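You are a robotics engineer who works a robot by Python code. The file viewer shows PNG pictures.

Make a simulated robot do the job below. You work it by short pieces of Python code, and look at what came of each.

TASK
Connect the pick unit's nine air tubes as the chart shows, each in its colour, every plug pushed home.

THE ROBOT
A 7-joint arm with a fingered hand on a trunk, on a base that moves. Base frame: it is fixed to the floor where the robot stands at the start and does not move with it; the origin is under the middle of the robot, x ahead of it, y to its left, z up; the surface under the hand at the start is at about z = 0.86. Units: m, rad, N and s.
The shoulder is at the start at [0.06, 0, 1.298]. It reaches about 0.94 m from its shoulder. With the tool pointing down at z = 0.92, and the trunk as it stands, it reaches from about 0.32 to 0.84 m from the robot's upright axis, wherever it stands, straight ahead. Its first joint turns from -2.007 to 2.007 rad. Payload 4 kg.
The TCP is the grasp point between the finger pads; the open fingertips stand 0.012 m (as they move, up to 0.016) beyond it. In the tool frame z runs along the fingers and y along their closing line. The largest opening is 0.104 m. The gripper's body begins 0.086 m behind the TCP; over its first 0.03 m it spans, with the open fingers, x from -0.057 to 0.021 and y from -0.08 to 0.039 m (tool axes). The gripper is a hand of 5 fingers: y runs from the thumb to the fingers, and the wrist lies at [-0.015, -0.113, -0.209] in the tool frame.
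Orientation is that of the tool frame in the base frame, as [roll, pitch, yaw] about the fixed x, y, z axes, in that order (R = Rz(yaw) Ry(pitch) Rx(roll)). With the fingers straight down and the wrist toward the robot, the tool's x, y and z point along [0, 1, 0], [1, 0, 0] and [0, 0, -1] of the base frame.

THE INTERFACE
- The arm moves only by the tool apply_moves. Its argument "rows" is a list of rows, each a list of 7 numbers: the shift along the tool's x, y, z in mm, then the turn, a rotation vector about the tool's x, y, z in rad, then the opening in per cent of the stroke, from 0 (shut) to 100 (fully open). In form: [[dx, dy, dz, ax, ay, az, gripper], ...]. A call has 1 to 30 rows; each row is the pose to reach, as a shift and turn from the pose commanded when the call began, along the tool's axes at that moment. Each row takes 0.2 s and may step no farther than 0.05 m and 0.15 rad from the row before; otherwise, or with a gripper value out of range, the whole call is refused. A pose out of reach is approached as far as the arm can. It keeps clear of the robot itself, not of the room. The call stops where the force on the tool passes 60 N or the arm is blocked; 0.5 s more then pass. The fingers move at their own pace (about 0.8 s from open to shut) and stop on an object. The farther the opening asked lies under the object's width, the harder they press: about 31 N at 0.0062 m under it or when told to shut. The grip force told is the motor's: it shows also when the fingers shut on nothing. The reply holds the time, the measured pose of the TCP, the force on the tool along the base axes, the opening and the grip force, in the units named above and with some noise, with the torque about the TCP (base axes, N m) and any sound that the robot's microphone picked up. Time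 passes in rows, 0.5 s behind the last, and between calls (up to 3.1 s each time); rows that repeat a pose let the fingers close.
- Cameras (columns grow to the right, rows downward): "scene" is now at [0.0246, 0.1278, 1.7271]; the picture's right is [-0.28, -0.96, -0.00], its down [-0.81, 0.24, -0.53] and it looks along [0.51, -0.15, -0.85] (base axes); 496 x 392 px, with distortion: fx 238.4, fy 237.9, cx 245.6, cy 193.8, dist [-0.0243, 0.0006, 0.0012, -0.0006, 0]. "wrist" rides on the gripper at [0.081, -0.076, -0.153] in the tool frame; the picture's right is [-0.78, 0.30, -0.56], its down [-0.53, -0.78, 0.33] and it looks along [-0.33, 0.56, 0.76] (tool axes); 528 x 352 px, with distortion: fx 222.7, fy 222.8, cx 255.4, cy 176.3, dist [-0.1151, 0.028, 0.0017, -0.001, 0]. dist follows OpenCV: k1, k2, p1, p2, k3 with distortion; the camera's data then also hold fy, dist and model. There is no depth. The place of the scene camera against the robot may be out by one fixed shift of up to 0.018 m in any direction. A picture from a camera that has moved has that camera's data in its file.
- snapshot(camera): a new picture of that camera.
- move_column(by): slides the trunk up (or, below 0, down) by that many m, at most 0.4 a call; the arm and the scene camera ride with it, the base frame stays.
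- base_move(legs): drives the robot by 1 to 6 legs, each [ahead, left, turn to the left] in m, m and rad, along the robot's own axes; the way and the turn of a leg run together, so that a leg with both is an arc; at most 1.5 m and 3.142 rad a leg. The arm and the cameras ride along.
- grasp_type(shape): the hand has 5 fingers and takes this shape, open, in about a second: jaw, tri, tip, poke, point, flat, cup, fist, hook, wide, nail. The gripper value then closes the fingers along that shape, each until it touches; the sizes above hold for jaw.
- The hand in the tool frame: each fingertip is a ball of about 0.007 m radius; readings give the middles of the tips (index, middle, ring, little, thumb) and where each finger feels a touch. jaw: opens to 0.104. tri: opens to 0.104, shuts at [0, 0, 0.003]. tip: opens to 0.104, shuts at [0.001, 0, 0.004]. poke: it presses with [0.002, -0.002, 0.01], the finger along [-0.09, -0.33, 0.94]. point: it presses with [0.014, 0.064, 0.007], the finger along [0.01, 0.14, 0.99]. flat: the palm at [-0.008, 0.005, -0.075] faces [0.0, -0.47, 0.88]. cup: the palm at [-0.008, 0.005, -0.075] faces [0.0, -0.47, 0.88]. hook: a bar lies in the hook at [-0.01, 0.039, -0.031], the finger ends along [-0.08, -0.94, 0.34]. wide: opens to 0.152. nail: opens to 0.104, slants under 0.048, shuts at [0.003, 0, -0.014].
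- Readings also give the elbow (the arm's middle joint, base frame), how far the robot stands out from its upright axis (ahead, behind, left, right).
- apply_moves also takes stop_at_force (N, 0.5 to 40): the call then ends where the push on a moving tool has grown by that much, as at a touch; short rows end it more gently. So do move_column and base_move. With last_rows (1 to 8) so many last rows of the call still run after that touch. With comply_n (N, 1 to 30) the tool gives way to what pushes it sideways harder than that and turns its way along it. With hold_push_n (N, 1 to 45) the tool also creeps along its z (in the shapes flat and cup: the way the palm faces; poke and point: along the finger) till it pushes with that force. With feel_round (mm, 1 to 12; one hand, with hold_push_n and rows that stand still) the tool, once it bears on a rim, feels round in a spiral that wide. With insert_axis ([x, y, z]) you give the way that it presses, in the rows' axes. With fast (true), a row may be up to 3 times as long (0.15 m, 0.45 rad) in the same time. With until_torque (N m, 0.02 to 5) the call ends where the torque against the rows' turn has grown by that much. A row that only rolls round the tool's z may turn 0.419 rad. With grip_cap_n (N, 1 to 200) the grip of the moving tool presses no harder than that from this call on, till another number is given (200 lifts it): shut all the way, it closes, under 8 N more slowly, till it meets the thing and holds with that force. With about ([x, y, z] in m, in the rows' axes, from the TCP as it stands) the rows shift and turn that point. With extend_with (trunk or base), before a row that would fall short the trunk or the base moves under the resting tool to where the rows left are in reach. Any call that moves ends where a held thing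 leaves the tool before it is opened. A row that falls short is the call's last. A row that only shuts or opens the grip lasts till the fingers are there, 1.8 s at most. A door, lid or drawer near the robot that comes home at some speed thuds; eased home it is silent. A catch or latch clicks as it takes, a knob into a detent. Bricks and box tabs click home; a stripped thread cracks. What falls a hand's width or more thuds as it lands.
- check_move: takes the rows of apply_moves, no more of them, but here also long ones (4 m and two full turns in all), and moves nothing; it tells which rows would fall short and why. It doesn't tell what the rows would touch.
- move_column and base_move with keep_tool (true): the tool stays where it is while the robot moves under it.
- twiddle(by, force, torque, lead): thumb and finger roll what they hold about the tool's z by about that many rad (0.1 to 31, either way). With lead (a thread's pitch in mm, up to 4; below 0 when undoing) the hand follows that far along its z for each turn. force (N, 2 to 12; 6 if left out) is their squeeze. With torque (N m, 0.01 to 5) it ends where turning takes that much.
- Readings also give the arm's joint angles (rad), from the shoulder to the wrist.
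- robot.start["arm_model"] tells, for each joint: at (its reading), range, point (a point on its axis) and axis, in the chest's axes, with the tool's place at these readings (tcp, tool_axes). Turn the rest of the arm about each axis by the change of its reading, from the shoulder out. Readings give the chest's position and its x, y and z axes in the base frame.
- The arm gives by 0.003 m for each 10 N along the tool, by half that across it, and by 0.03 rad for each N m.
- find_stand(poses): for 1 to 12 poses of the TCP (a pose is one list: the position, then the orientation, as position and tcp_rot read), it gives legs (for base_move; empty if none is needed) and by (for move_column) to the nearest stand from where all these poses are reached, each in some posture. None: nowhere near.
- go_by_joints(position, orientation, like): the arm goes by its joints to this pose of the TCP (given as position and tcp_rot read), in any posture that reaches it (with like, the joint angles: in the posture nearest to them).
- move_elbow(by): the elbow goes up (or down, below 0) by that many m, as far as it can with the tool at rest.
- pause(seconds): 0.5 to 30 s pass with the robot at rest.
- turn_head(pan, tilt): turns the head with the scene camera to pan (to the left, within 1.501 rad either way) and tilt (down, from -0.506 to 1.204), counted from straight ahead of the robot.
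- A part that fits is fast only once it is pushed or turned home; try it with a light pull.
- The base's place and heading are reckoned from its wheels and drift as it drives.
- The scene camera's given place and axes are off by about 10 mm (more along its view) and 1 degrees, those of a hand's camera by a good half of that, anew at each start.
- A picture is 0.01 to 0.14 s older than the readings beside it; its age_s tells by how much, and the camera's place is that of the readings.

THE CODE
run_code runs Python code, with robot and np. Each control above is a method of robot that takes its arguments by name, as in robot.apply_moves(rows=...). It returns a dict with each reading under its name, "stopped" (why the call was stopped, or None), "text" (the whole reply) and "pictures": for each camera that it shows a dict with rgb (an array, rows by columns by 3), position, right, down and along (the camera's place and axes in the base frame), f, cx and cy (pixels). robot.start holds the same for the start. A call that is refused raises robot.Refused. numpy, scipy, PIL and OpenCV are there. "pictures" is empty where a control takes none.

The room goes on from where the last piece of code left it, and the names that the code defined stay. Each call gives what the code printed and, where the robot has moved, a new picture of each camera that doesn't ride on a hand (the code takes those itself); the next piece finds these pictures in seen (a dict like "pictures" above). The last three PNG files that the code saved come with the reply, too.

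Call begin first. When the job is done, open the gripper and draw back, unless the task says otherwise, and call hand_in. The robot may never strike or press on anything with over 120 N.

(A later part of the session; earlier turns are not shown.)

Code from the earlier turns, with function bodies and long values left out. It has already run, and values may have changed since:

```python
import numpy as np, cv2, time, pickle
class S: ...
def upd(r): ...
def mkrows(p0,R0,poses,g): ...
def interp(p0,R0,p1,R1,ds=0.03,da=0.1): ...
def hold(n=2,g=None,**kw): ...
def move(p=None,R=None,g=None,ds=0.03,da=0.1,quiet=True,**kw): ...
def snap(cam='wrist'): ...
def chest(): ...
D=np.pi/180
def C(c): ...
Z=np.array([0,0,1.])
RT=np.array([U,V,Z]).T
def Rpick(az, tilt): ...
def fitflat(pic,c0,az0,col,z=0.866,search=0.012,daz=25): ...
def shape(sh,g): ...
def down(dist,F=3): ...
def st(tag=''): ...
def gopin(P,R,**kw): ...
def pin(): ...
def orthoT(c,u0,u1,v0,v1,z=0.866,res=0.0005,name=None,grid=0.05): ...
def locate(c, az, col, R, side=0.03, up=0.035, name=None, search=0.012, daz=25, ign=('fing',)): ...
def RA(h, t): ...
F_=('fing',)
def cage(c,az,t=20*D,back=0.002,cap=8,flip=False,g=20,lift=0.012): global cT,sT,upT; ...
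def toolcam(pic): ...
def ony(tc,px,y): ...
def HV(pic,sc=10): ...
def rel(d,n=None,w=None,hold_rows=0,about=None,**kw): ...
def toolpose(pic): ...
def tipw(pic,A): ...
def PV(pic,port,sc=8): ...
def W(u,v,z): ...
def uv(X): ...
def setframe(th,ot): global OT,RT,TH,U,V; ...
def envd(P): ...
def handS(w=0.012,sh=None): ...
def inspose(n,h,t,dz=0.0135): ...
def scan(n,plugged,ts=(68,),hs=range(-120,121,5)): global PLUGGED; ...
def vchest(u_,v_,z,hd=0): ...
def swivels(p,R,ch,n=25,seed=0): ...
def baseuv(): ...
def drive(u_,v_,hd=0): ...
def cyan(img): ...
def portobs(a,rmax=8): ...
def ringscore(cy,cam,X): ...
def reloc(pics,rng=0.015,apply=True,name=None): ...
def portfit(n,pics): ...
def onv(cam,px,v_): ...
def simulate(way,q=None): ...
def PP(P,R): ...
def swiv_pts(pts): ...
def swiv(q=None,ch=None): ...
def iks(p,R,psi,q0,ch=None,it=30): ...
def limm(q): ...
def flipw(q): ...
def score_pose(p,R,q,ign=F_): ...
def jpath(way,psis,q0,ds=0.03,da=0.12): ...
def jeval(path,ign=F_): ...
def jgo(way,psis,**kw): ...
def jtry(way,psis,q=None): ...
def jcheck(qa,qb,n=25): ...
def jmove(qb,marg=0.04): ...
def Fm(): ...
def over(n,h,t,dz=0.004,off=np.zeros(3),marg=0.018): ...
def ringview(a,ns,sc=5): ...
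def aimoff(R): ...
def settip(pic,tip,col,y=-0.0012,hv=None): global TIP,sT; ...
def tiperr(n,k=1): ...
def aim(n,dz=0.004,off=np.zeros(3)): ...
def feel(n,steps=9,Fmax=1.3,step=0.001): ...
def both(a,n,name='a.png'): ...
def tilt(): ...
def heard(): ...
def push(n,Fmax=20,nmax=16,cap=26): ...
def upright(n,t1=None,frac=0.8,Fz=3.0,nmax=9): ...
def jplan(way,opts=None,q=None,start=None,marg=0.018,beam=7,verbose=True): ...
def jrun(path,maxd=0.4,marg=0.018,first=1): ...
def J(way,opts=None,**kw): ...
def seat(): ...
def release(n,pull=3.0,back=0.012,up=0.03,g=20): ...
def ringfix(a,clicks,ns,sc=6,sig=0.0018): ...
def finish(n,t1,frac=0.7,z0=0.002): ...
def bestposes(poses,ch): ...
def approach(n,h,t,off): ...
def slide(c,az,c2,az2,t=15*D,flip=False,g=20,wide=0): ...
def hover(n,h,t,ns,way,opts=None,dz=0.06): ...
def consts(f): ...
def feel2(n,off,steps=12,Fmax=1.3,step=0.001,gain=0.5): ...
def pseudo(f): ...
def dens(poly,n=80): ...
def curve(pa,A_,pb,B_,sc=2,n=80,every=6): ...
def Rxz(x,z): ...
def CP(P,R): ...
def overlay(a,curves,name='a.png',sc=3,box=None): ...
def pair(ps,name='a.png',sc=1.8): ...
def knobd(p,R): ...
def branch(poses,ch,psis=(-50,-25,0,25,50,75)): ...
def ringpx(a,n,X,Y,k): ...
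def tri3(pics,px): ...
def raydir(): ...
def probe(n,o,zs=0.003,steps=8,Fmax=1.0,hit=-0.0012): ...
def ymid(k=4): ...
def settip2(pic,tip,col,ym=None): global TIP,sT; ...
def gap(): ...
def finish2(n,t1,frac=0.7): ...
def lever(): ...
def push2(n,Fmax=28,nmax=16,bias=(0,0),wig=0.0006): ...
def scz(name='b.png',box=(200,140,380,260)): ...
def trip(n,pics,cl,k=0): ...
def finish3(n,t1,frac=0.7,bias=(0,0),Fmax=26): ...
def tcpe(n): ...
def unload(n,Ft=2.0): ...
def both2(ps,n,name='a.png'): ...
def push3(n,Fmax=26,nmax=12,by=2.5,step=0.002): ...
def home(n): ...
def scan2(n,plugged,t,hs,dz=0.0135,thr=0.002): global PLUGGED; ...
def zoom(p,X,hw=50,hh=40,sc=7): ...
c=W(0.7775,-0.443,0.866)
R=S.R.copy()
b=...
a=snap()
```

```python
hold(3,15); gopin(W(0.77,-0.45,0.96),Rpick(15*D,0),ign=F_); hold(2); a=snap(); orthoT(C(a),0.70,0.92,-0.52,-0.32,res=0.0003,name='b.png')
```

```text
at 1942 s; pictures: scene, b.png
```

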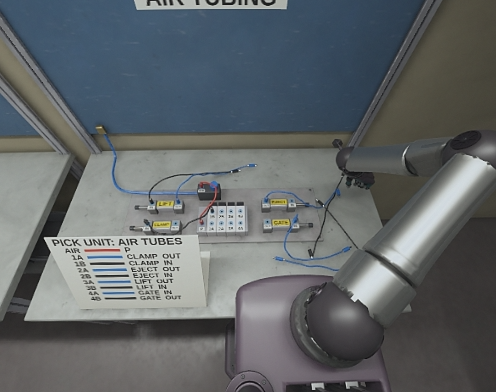

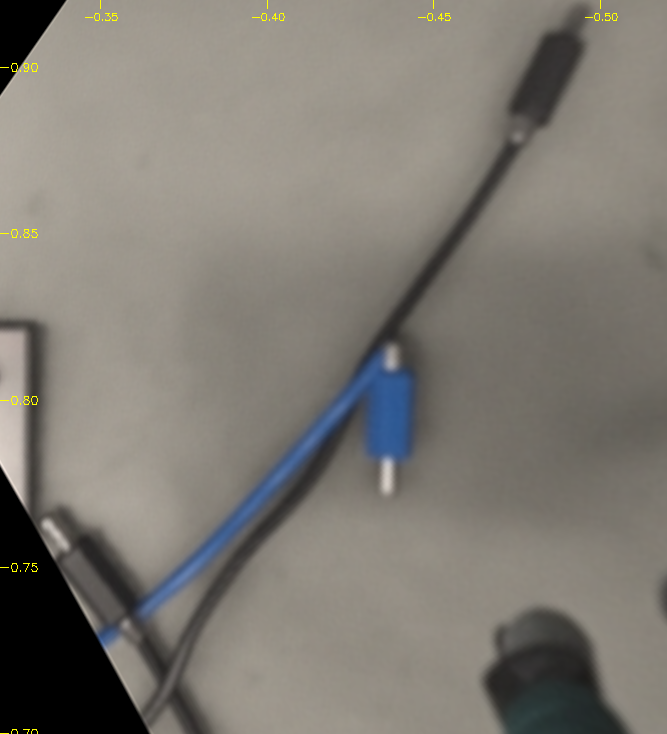

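```python
c=W(0.7905,-0.438,0.866); R=Rpick(0*D,5*D)
hold(3,14); gopin(c+Z*0.035,R,ign=F_); gopin(c+Z*0.017,R,ign=F_); down(0.018,2.5)
hold(5,0,grip_cap_n=5); st('pinch')
def hop(ds):
    rows=[list(S.R.T@(RT@np.array(d))*1000)+[0,0,0,S.g] for d in ds]
    return upd(robot.apply_moves(rows=rows))
hop([(0.002,0.001,0.008),(0.008,0.004,0.015),(0.025,0.015,0.016),(0.045,0.028,0.016),(0.062,0.04,0.013),(0.068,0.044,0.006),(0.069,0.045,0.001)]); st('hop')
a=snap(); pair([a]); scz(box=(240,140,420,290))
```

```text
down: z 0.8766 stopped None
pinch uv [ 0.7915 -0.4378  0.8787] F [0.29, 0.01, 1.06] w 0.0002 gf 5.0 touch [[0.0004, 0.0033, 0.0071], None, None, None, [0.0012, -0.0054, 0.006]] stop None
hop uv [ 0.7965 -0.4351  0.8897] F [-1.0, -0.8, 0.9] w 0.0002 gf 5.4 touch None stop stopped in row 4: the held thing left the tool; the commanded pose is now the measured one
at 1950 s; pictures: scene, a.png, b.png
```

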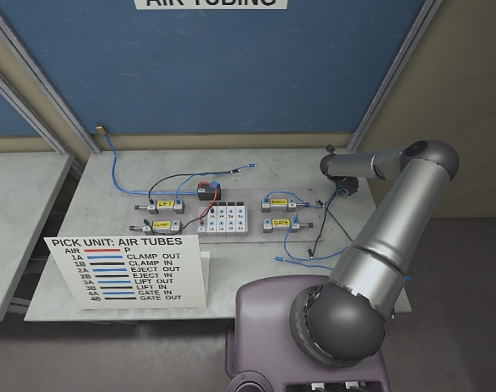

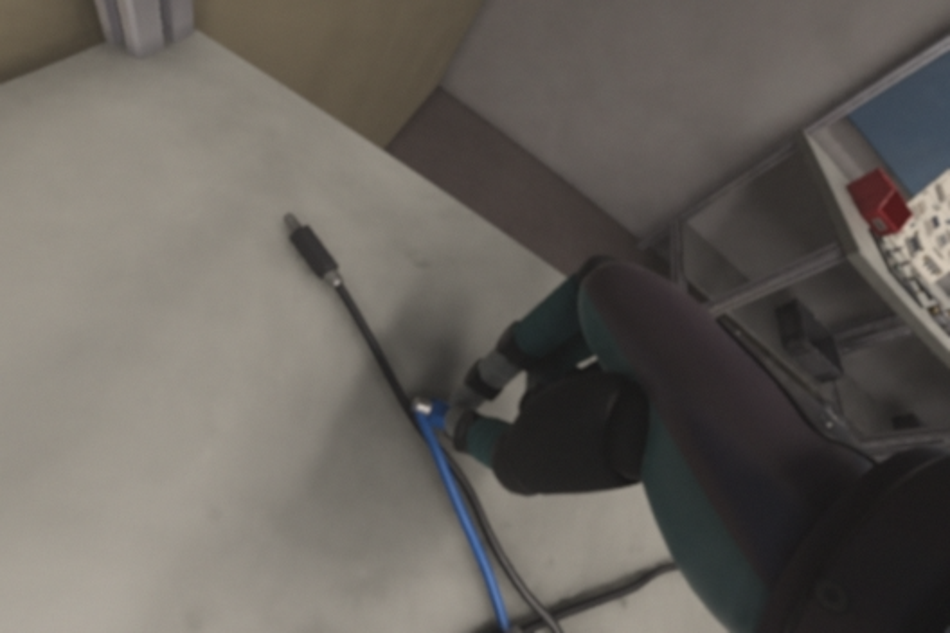

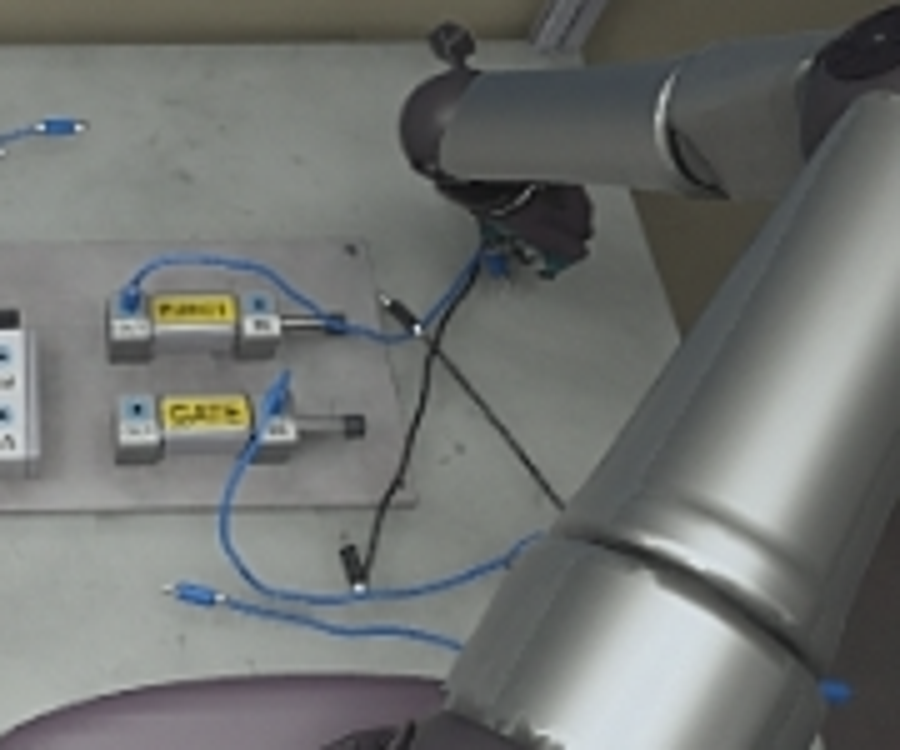

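```python
R=Rpick(0*D,3*D); hold(3,2,grip_cap_n=4)
gopin(W(0.787,-0.4375,0.895),R,ign=F_); gopin(W(0.787,-0.4375,0.883),R,ign=F_); down(0.012,2.0); st('on')
z=pin()[2]-0.0003; rows=interp(S.p,S.R,*PP(W(0.797,-0.464,z),Rpick(50*D,3*D)),0.003,0.06)
upd(robot.apply_moves(rows=mkrows(S.p,S.R,rows,S.g))); st('dragged')
rel(Z*0.02,n=3); gopin(W(0.775,-0.47,0.96),Rpick(45*D,0),ign=F_); hold(2,15); a=snap(); orthoT(C(a),0.70,0.92,-0.54,-0.32,res=0.0003,name='b.png')
```

```text
down: z 0.879 stopped [[0.0007, 0.0029, 0.0064], None, None, None, [-0.0006, -0.0045, 0.0066]]
on uv [ 0.789  -0.4373  0.879 ] F [-0.4, -0.6, 2.1] w 0.0023 gf 3.8 touch [[0.0007, 0.0029, 0.0064], None, None, None, [-0.0006, -0.0045, 0.0066]] stop stopped in row 7: the force on the tool changed by as much as was asked; the commanded pose now lies on the row's line, as far along as the tool got
dragged uv [ 0.7942 -0.4592  0.8734] F [-6.7, 10.3, 27.8] w 0.0039 gf 4.4 touch [[0.0025, 0.0001, 0.0052], None, None, None, [0.005, -0.0129, 0.0062]] stop None
Traceback (most recent call last):
  File "code197", line 6, in <module>
    rel(Z*0.02,n=3); gopin(W(0.775,-0.47,0.96),Rpick(45*D,0),ign=F_); hold(2,15); a=snap(); orthoT(C(a),0.70,0.92,-0.54,-0.32,res=0.0003,name='b.png')
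                     ~~~~~^^^^^^^^^^^^^^^^^^^^^^^^^^^^^^^^^^^^^^^^^^
Unsafe: stopped: stopped in row 1: the held thing left the tool; the commanded pose is now the measured one
at 1960 s; pictures: scene
```

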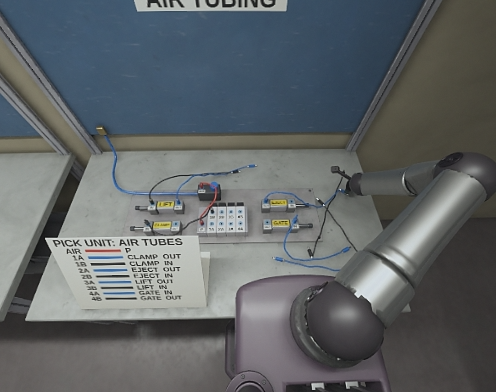

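```python
st(); hold(3,15); gopin(W(0.775,-0.47,0.96),Rpick(45*D,0),ign=F_); hold(2); a=snap(); orthoT(C(a),0.70,0.92,-0.54,-0.32,res=0.0003,name='b.png')
```

```text
uv [ 0.7938 -0.4673  0.8821] F [0.6, 0.0, -0.1] w 0.0038 gf 0.0 touch None stop stopped in row 1: the held thing left the tool; the commanded pose is now the measured one
at 1964 s; pictures: scene, b.png
```

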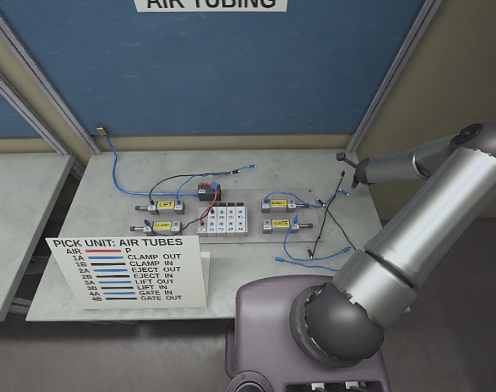

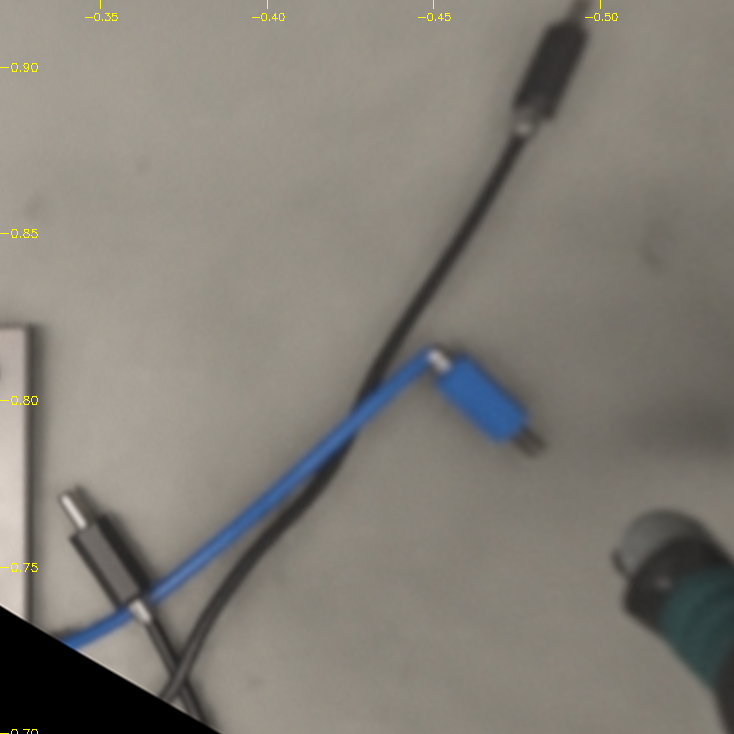

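```python
c,az=fitflat(a,W(0.80,-0.4645,0.866),228*D,'blue',z=0.866,search=0.006,daz=12)[:2]; print(uv(c),az/D)
cage(c,az,t=10*D,back=0.0,flip=True); seat(); R=S.R.copy()
try:
    gopin(pin()+Z*0.025,R,ign=F_,ds=0.008); b=snap()
    gopin(W(0.87,-0.41,0.905),R,ign=F_,ds=0.008,chunk=20); st()
    gopin(W(0.91,-0.34,0.905),Rpick(60*D,10*D),ign=F_,ds=0.008,chunk=20); st()
except Exception as e: print('X',e)
hold(2); a=snap(); pair([b,a]); scz(box=(240,140,420,290))
```

```text
[ 0.7984 -0.4618  0.866 ] 228.02143977301697
down: z 0.8534 stopped [None, None, None, None, [-0.002, -0.019, -0.0076]]
  pin z 0.8676312229098171 [None, None, None, None, [-0.0018, -0.0211, -0.0084]]
shut uv [ 0.7969 -0.4628  0.852 ] F [-0.18, -0.35, 2.51] w 0.01 gf 4.5 touch [[0.0029, 0.0068, -0.0134], None, None, None, [0.0018, -0.0076, -0.012]] stop None
up uv [ 0.7958 -0.4616  0.8624] F [0.2, -0.13, -0.32] w 0.0086 gf 4.0 touch [[0.0037, 0.0055, -0.015], None, None, None, [0.0026, -0.0079, -0.0127]] stop None
seated uv [ 0.7958 -0.4616  0.8623] F [0.03, -0.02, -0.15] w 0.0081 gf 6.2 touch [[0.0035, 0.0055, -0.0142], None, None, None, [0.0026, -0.0088, -0.0136]] stop None
 uv [ 0.8682 -0.4079  0.8894] F [-0.6, -0.4, -0.8] w 0.0081 gf 6.1 touch [[0.0043, 0.0049, -0.0144], None, None, None, [0.0032, -0.0077, -0.0133]] stop None
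 uv [ 0.9112 -0.3412  0.8924] F [-0.3, -0.7, 0.8] w 0.0078 gf 5.8 touch [[0.0033, 0.0043, -0.0146], None, None, None, [0.0029, -0.0079, -0.014]] stop None
at 1989 s; pictures: scene, a.png, b.png
```

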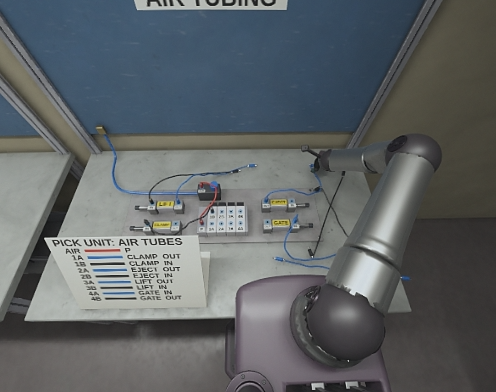

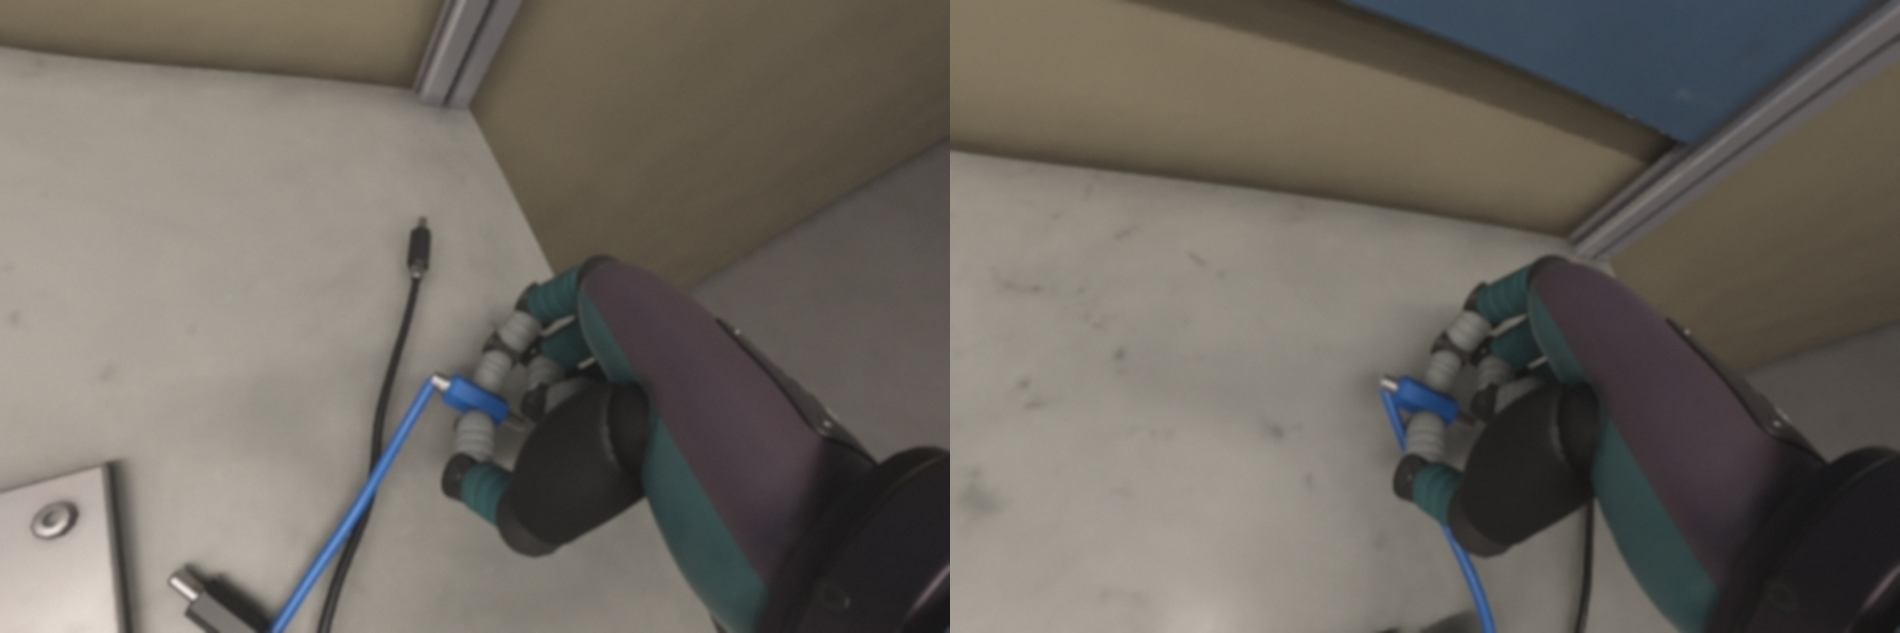

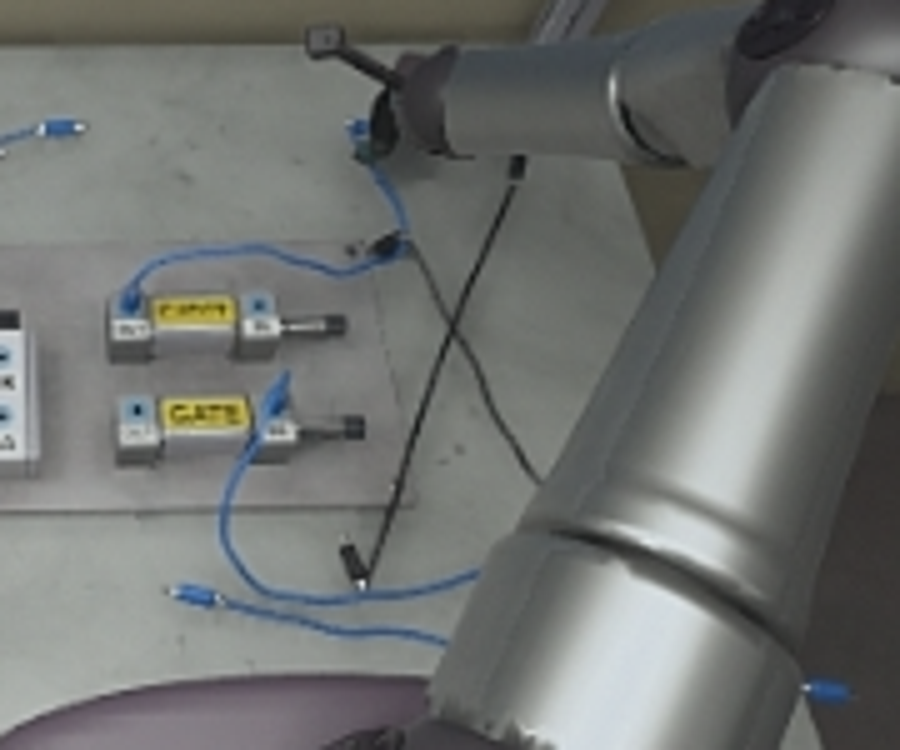

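```python
gopin(W(0.915,-0.335,0.882),S.R,ign=F_,ds=0.008); down(0.02,2.5); hold(5,22); rel(Z*0.02,n=3); rel(Z*0.04,n=4); st()
J([PP(W(0.86,-0.42,1.03),Rpick(110*D,0))]); hold(3); b=snap(); orthoT(C(b),0.62,1.0,-0.56,-0.2,res=0.0005,name='c.png')
J([PP(W(0.60,-0.45,1.06),Rpick(130*D,0))]); hold(3); a=snap(); orthoT(C(a),0.30,0.72,-0.64,-0.12,res=0.0006,name='b.png'); pair([b,a]); print(S.q)
```

```text
down: z 0.8552 stopped [[0.0045, 0.0044, -0.0146], None, None, None, [0.0023, -0.0083, -0.0147]]
 uv [ 0.9158 -0.3344  0.9129] F [0.2, 0.3, 0.7] w 0.023 gf 0.0 touch None stop None
plan psi [28.  0.] clr (0.0716, 'wall', 'h6', 0) lim 0.69 q1 [ 0.56  1.1   0.    1.23 -2.17 -0.62  1.46]
plan psi [-0.  0.] clr (0.1264, 'self', '', 7) lim 0.61 q1 [ 0.98  0.8   0.    1.78 -2.25 -0.88  0.76]
[ 0.965  0.801 -0.014  1.777 -2.239 -0.88   0.756]
at 2007 s; pictures: scene, c.png, b.png, a.png
```

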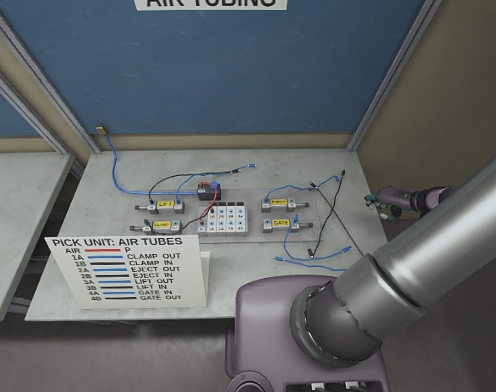

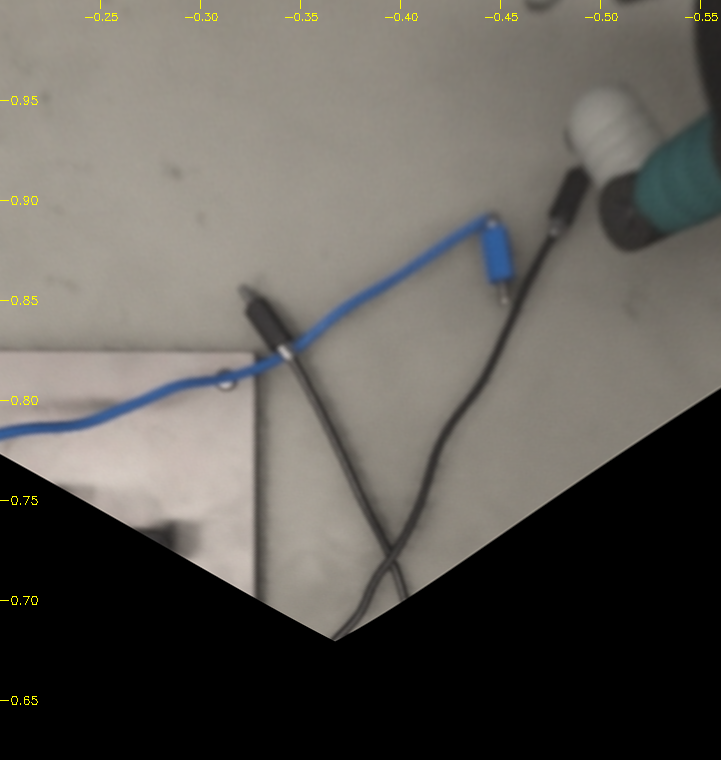

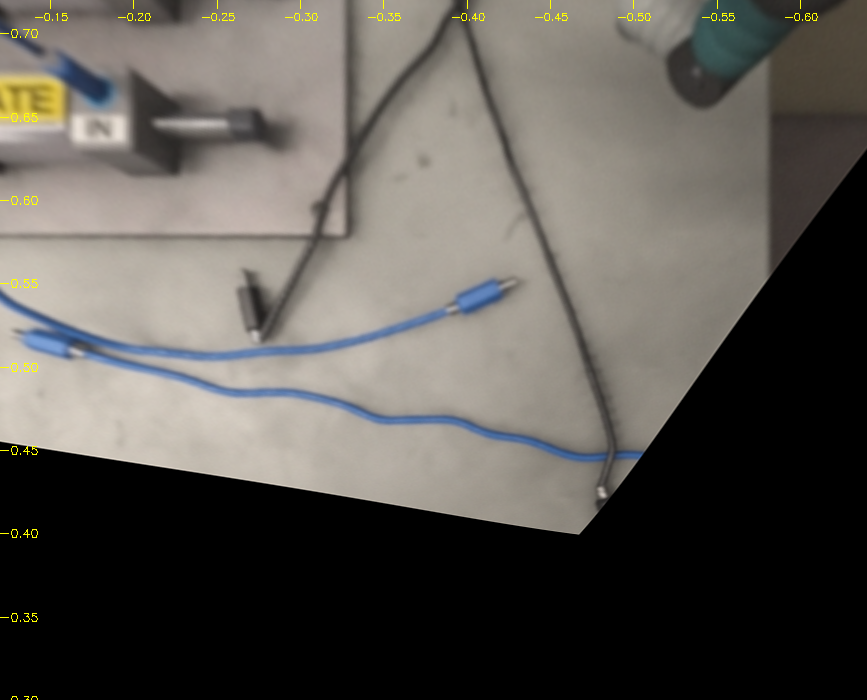

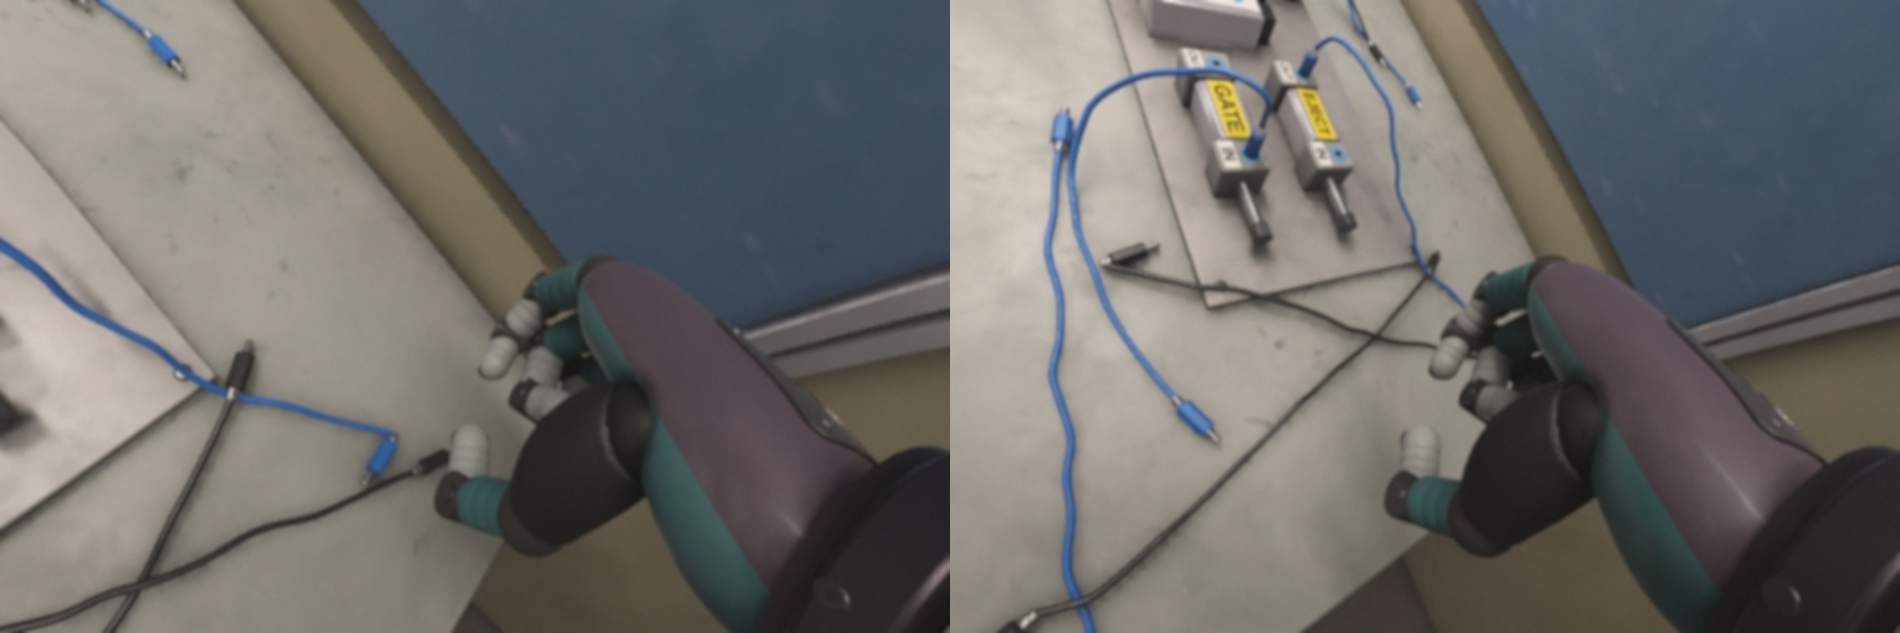

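```python
drive(0.06,-0.13); shape('tip',14); R=Rpick(149*D,0)
J([PP(W(0.56,-0.31,0.97),R)]); hold(3); b=snap(); reloc([b]); orthoT(C(b),0.46,0.64,-0.38,-0.2,z=0.868,res=0.00025,name='b.png'); pair([b])
```

```text
base (array([ 0.0582, -0.1316]), np.float64(0.0009190853802098775)) None
plan psi [-1.  0.] clr (0.1253, 'self', '', 5) lim 0.64 q1 [ 0.61  1.1  -0.    1.51 -2.2  -0.84  0.74]
reloc mm,mm,deg [ 2.7424  1.1287 -0.0748] score 13.6 [['4A', 'GO']]
at 2017 s; pictures: scene, b.png, a.png
```

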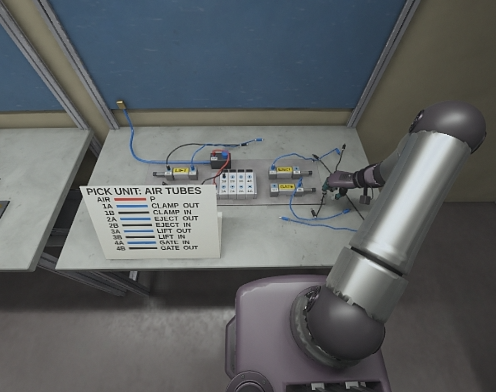

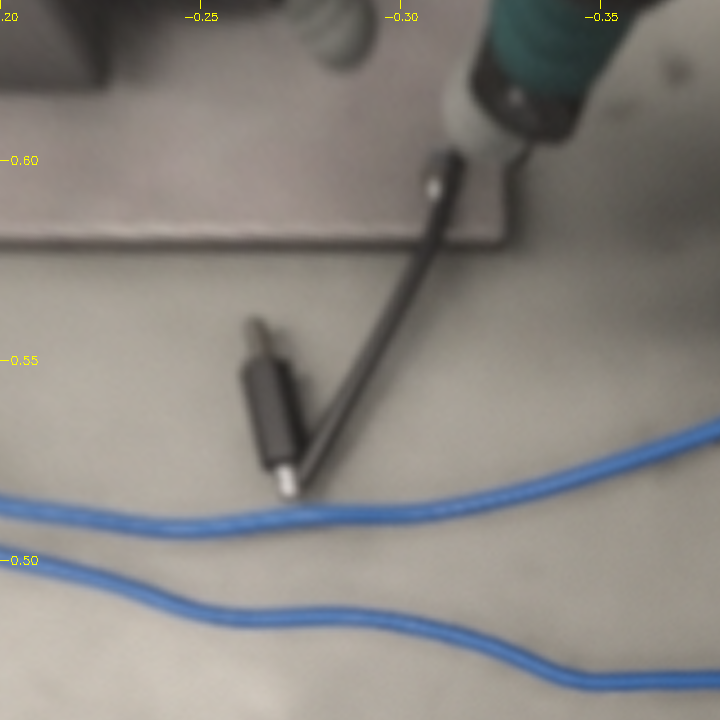

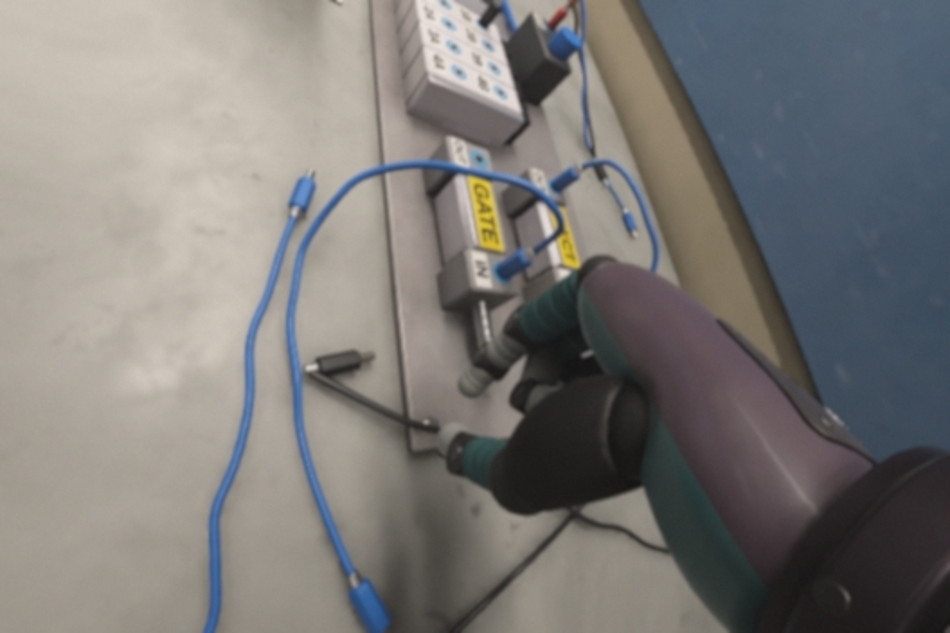

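```python
R=Rpick(152*D,0); c=W(0.5555,-0.2975,0.866); hold(3,12)
gopin(c+Z*0.035,R,ign=F_); gopin(c+Z*0.017,R,ign=F_); down(0.018,2.0); hold(6,0,grip_cap_n=5); st('ring'); b=snap()
rel(Z*0.03,n=6); hold(1); st(); a=snap(); pair([b,a])
```

```text
down: z 0.8728 stopped None
ring uv [ 0.5559 -0.2976  0.8731] F [0.06, 0.16, 0.64] w 0.0001 gf 5.2 touch None stop None
 uv [ 0.5555 -0.2981  0.9003] F [-0.13, -0.38, -0.41] w 0.0001 gf 5.1 touch None stop None
at 2026 s; pictures: scene, a.png
```

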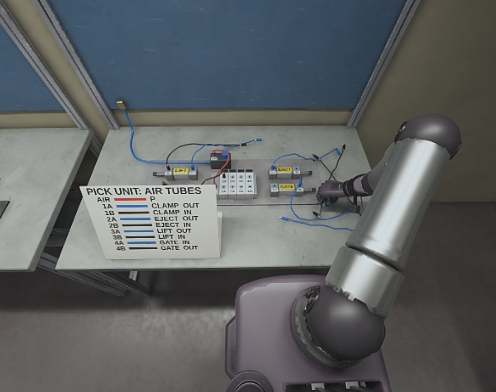

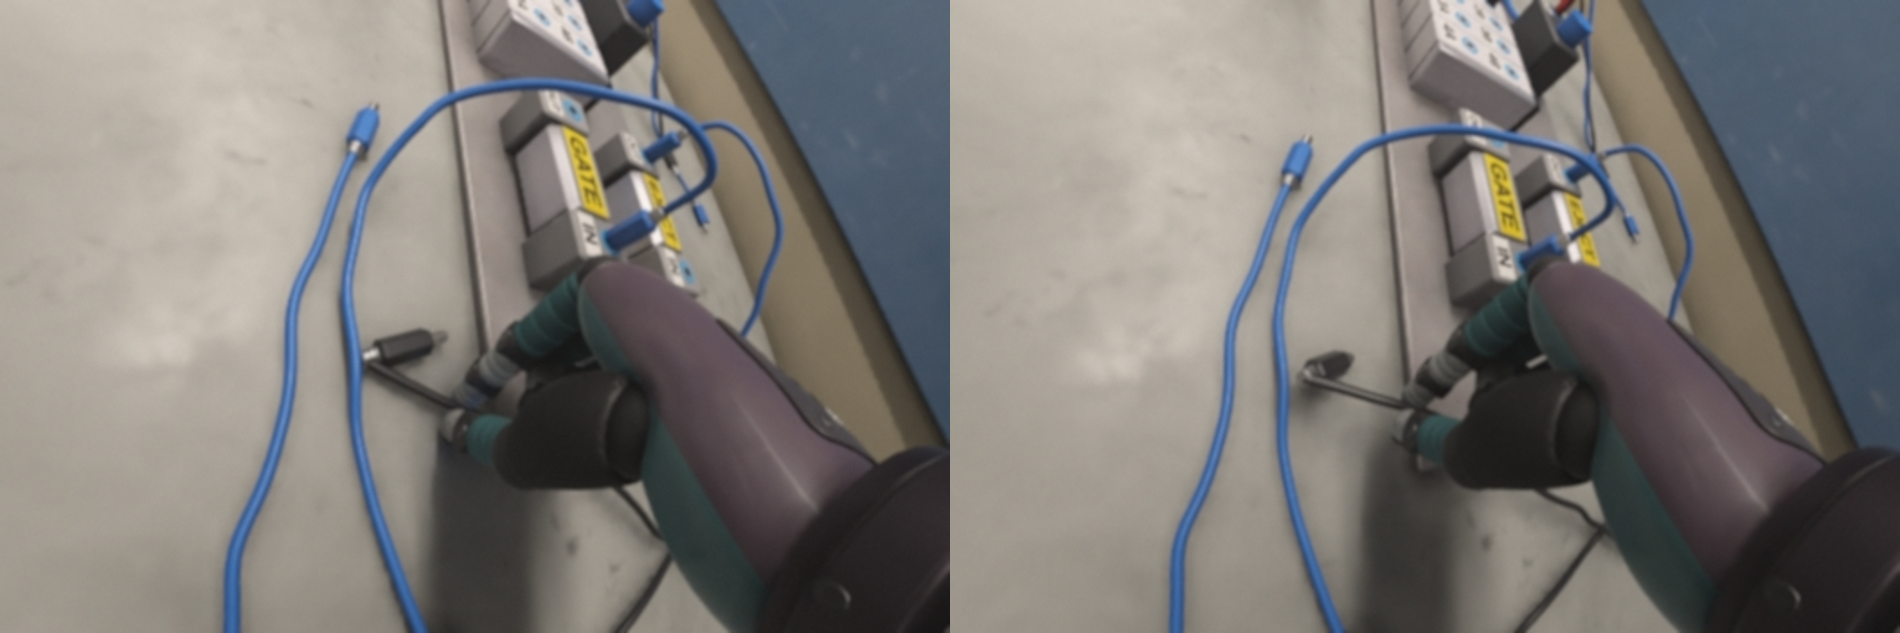

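```python
R=S.R.copy(); gopin(W(0.5555,-0.298,0.935),R,ign=F_,ds=0.008); gopin(W(0.425,-0.265,0.935),Rpick(165*D,0),ign=F_,ds=0.008,chunk=20); hold(3); st(); a=snap(); pair([a]); scz(box=(250,130,430,280))
```

```text
uv [ 0.4253 -0.2634  0.9391] F [-0.16, 0.11, -0.36] w 0.0001 gf 4.5 touch None stop None
at 2033 s; pictures: scene, a.png, b.png
```

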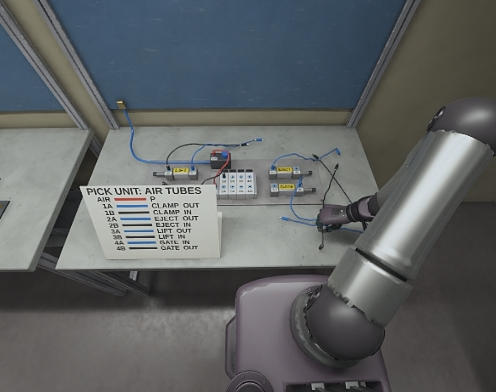

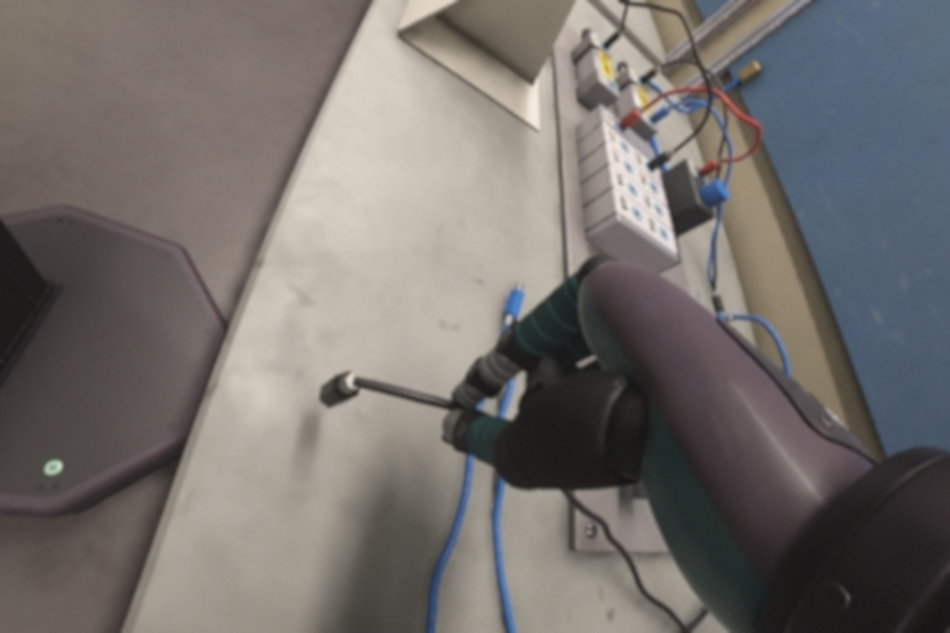

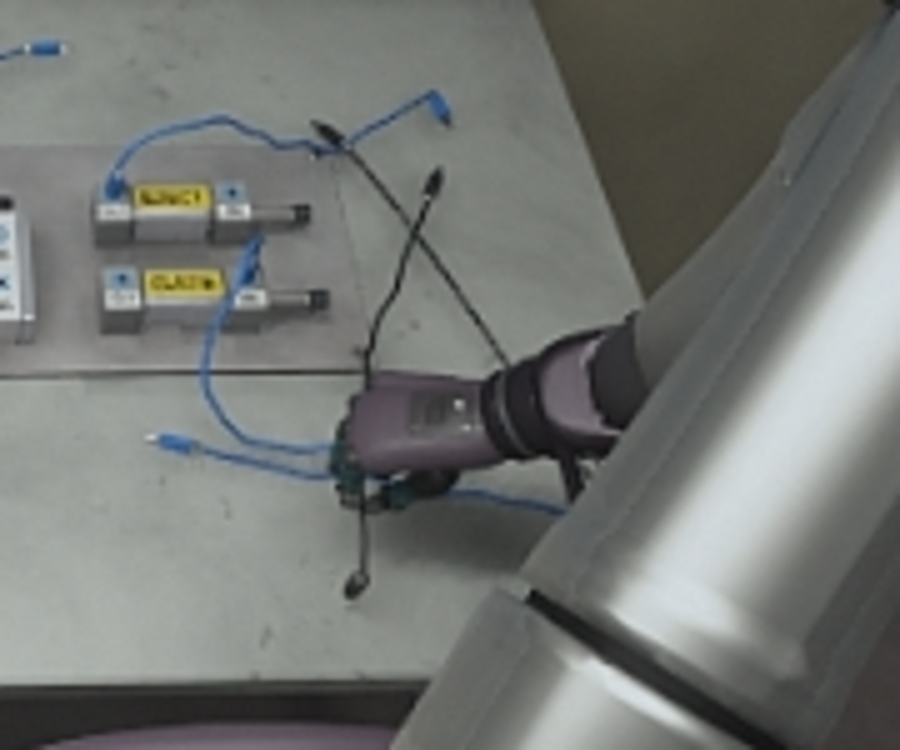

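```python
R=S.R.copy(); gopin(W(0.425,-0.255,0.908),R,ign=F_,ds=0.006); gopin(W(0.432,-0.285,0.872),R,ign=F_,ds=0.005,marg=0.008); hold(4,16); st(); rel(Z*0.03,n=4); rel(Z*0.06,n=4); hold(2); a=snap(); orthoT(C(a),0.32,0.56,-0.38,-0.12,res=0.0004,name='a.png'); scz(box=(250,130,430,280))
```

```text
uv [ 0.431  -0.2839  0.8748] F [0.11, 0.08, -0.03] w 0.0184 gf 0.0 touch None stop None
at 2043 s; pictures: scene, a.png, b.png
```

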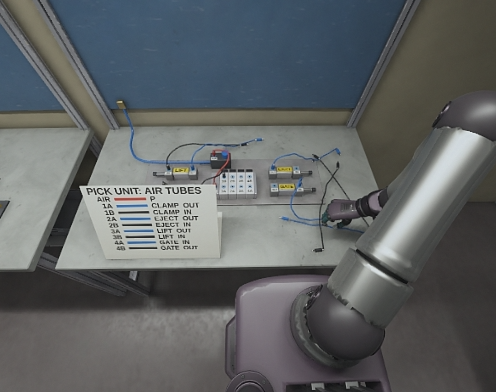

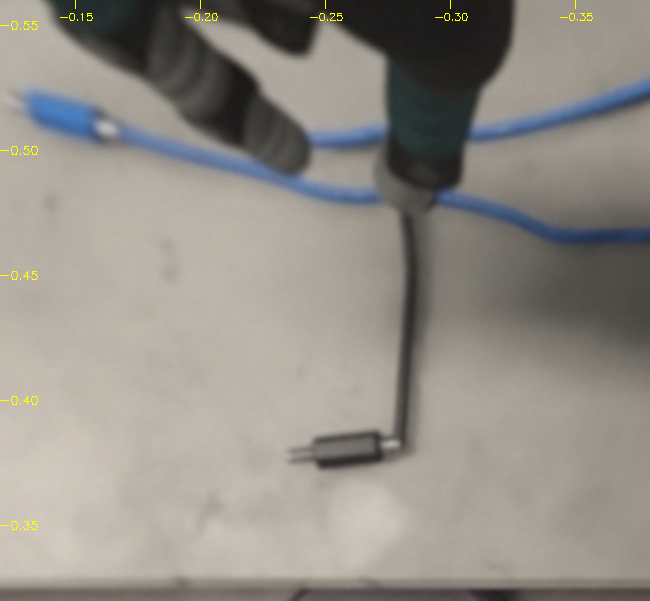

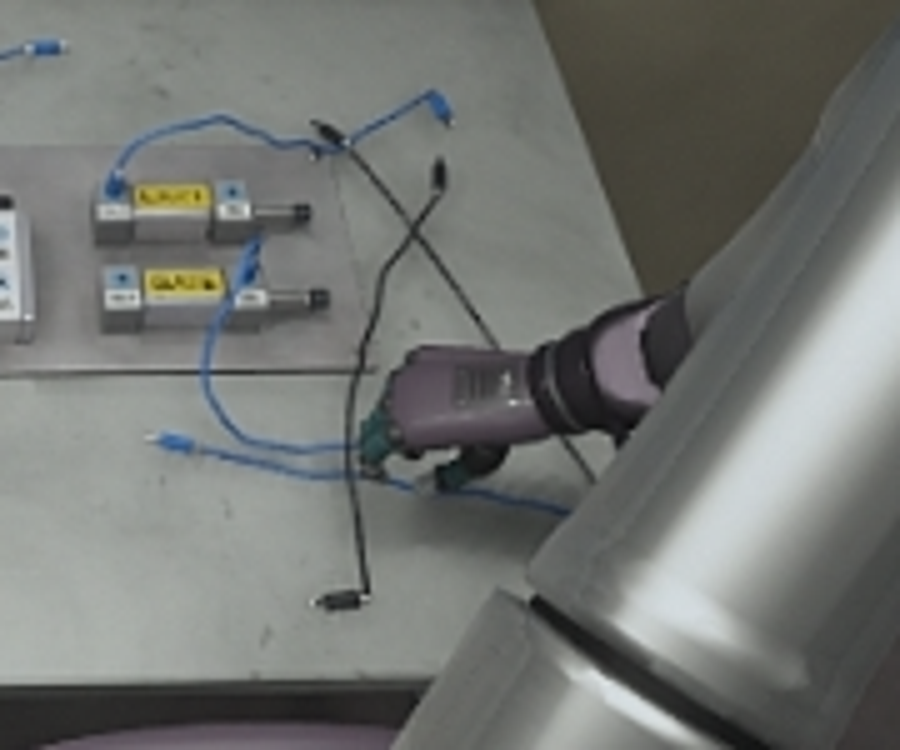

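```python
gopin(W(0.56,-0.33,1.08),Rpick(120*D,0),ign=F_); drive(0.24,-0.17); shape('nail',20)
branch([PP(W(0.79,-0.44,0.868),Rpick(-10*D,12*D)),PP(W(0.77,-0.38,1.0),Rpick(-50*D,-15*D)),PP(W(0.74,-0.28,1.03),RA(95*D,50*D)),inspose('EI',95,72,0.06),inspose('EI',80,72,0.06),inspose('EI',65,72,0.06),inspose('EI',80,72)],chest(),psis=(-25,0,25,50,75)); print(S.q)
```

```text
base (array([ 0.2458, -0.1697]), np.float64(-0.0067761293469296435)) None
  -25:0.67/0.36(2.2,-0.3,-0.5) 0:1.19/0.15(1.7,-0.6,-0.3) 25:1.12/0.17(1.4,-0.9,-0.3) 50:0.85/0.29(1.1,-1.2,-0.4) 75:0.63/0.46(0.8,-1.4,-0.6)
  -25:-0.26/0.60(-3.1,-1.4,-1.1) 0:0.11/0.56(2.7,-1.5,-0.9) 25:0.43/0.43(2.4,-1.6,-0.7) 50:0.26/0.26(2.0,-1.8,-0.6) 75:0.05/0.05(1.6,-2.0,-0.5)
  -25:0.05/0.05(-2.5,-2.0,-1.0) 0:-0.00/0.13(-2.9,-1.9,-0.9) 25:-0.22/0.16(3.1,-1.9,-0.7) 50:0.11/0.11(2.8,-1.9,-0.5) 75:0.01/0.01(2.4,-2.0,-0.3)
  -25:-0.10/-0.10(-2.3,-2.1,-1.2) 0:0.00/0.00(-2.7,-2.0,-1.0) 25:-0.14/0.05(-3.0,-2.0,-0.9) 50:-0.09/0.05(3.0,-2.0,-0.7) 75:-0.01/-0.01(2.6,-2.0,-0.5)
  -25:0.02/0.02(-2.2,-2.0,-1.2) 0:0.17/0.17(-2.5,-1.8,-1.0) 25:0.01/0.26(-2.9,-1.7,-0.8) 50:-0.22/0.29(3.1,-1.7,-0.6) 75:0.13/0.24(2.7,-1.8,-0.4)
  -25:0.13/0.13(-2.0,-1.9,-1.2) 0:0.34/0.34(-2.4,-1.7,-1.0) 25:0.16/0.48(-2.7,-1.5,-0.8) 50:-0.22/0.43(-3.1,-1.5,-0.6) 75:0.04/0.19(2.8,-1.5,-0.3)
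  -25:0.04/0.04(-2.2,-2.0,-1.1) 0:0.17/0.17(-2.5,-1.8,-1.0) 25:-0.01/0.25(-2.9,-1.8,-0.8) 50:-0.19/0.27(3.1,-1.7,-0.7) 75:0.17/0.22(2.7,-1.8,-0.5)
[ 0.536  0.723 -0.147  1.765 -1.976 -0.752  1.051]
at 2052 s; pictures: scene
```

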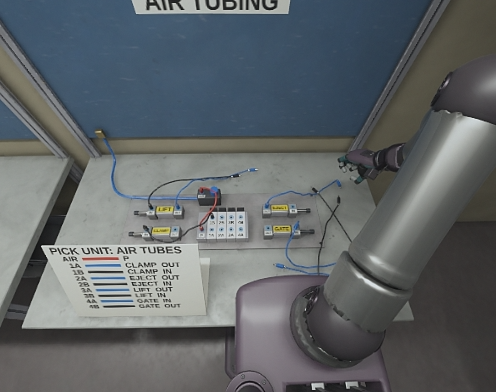

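```python
R=Rpick(-10*D,10*D)
J([PP(W(0.78,-0.43,1.04),Rpick(80*D,0)),PP(W(0.78,-0.44,1.0),Rpick(30*D,0)),PP(W(0.78,-0.44,0.97),R)],[(20,),(40,),(45,55)]); hold(2); a=snap(); orthoT(C(a),0.70,0.92,-0.54,-0.32,res=0.0003,name='b.png'); print(S.q,swiv()/D)
c,az=fitflat(a,W(0.79,-0.44,0.866),-10*D,'black',z=0.866,search=0.025,daz=35)[:2]; print(uv(c),az/D)
```

```text
plan psi [-6. 20. 40. 55.] clr (0.0762, 'self', '', 18) lim 0.7 q1 [ 0.96  1.39  0.92  1.58  1.17 -1.31 -0.56]
[ 0.934  1.358  0.874  1.592  1.201 -1.274 -0.543] 51.84639756256002
[ 0.7812 -0.4236  0.866 ] -12.548138588021642
at 2064 s; pictures: scene, b.png
```

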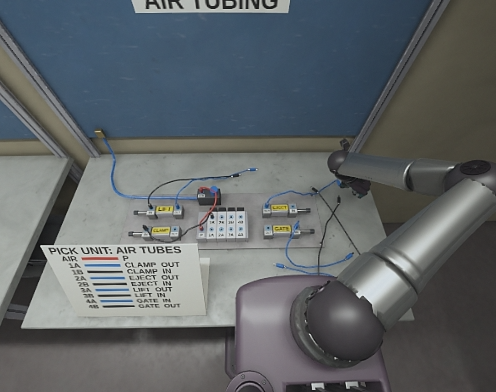

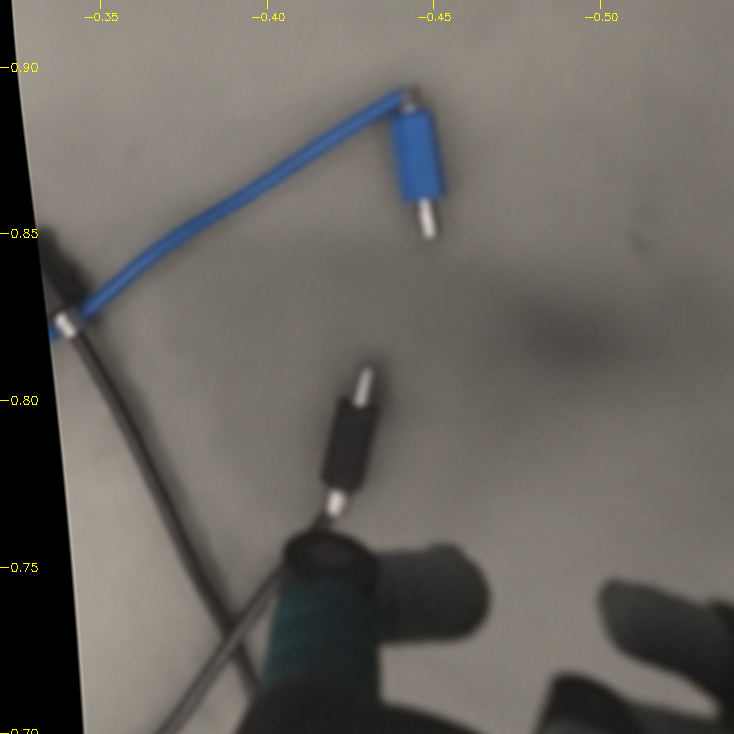

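```python
J([PP(W(0.76,-0.43,1.10),R)],[(45,)]); jmove(flipw(S.q)); print(S.q,swiv()/D)
R=Rpick(-13*D,12*D); J([PP(W(0.775,-0.425,0.98),R)],[(50,55)])
c,az=locate(W(0.7868,-0.4245,0.866),-13*D,'black',R,side=0.01,up=0.08,name='a.png',search=0.003,daz=8); a=snap(); orthoT(C(a),0.74,0.84,-0.475,-0.375,res=0.00015,name='b.png',grid=0.01); print(S.q,swiv()/D)
```

```text
plan psi [52. 45.] clr (0.0959, 'self', '', 0) lim 0.71 q1 [ 1.01  1.03  0.97  1.76  1.46 -1.3  -0.64]
[ 0.965  0.979  0.902  1.761 -1.635  1.241  2.508] 40.682256229497064
plan psi [41. 55.] clr (0.0798, 'self', '', 3) lim 0.31 q1 [ 0.95  1.37  0.92  1.64 -1.96  1.34  2.69]
plug uv [ 0.7815 -0.422   0.866 ] az -3.6 q 0.13
[ 0.876  1.395  0.822  1.592 -1.96   1.267  2.747] 50.54571074739136
at 2075 s; pictures: scene, a.png, b.png
```

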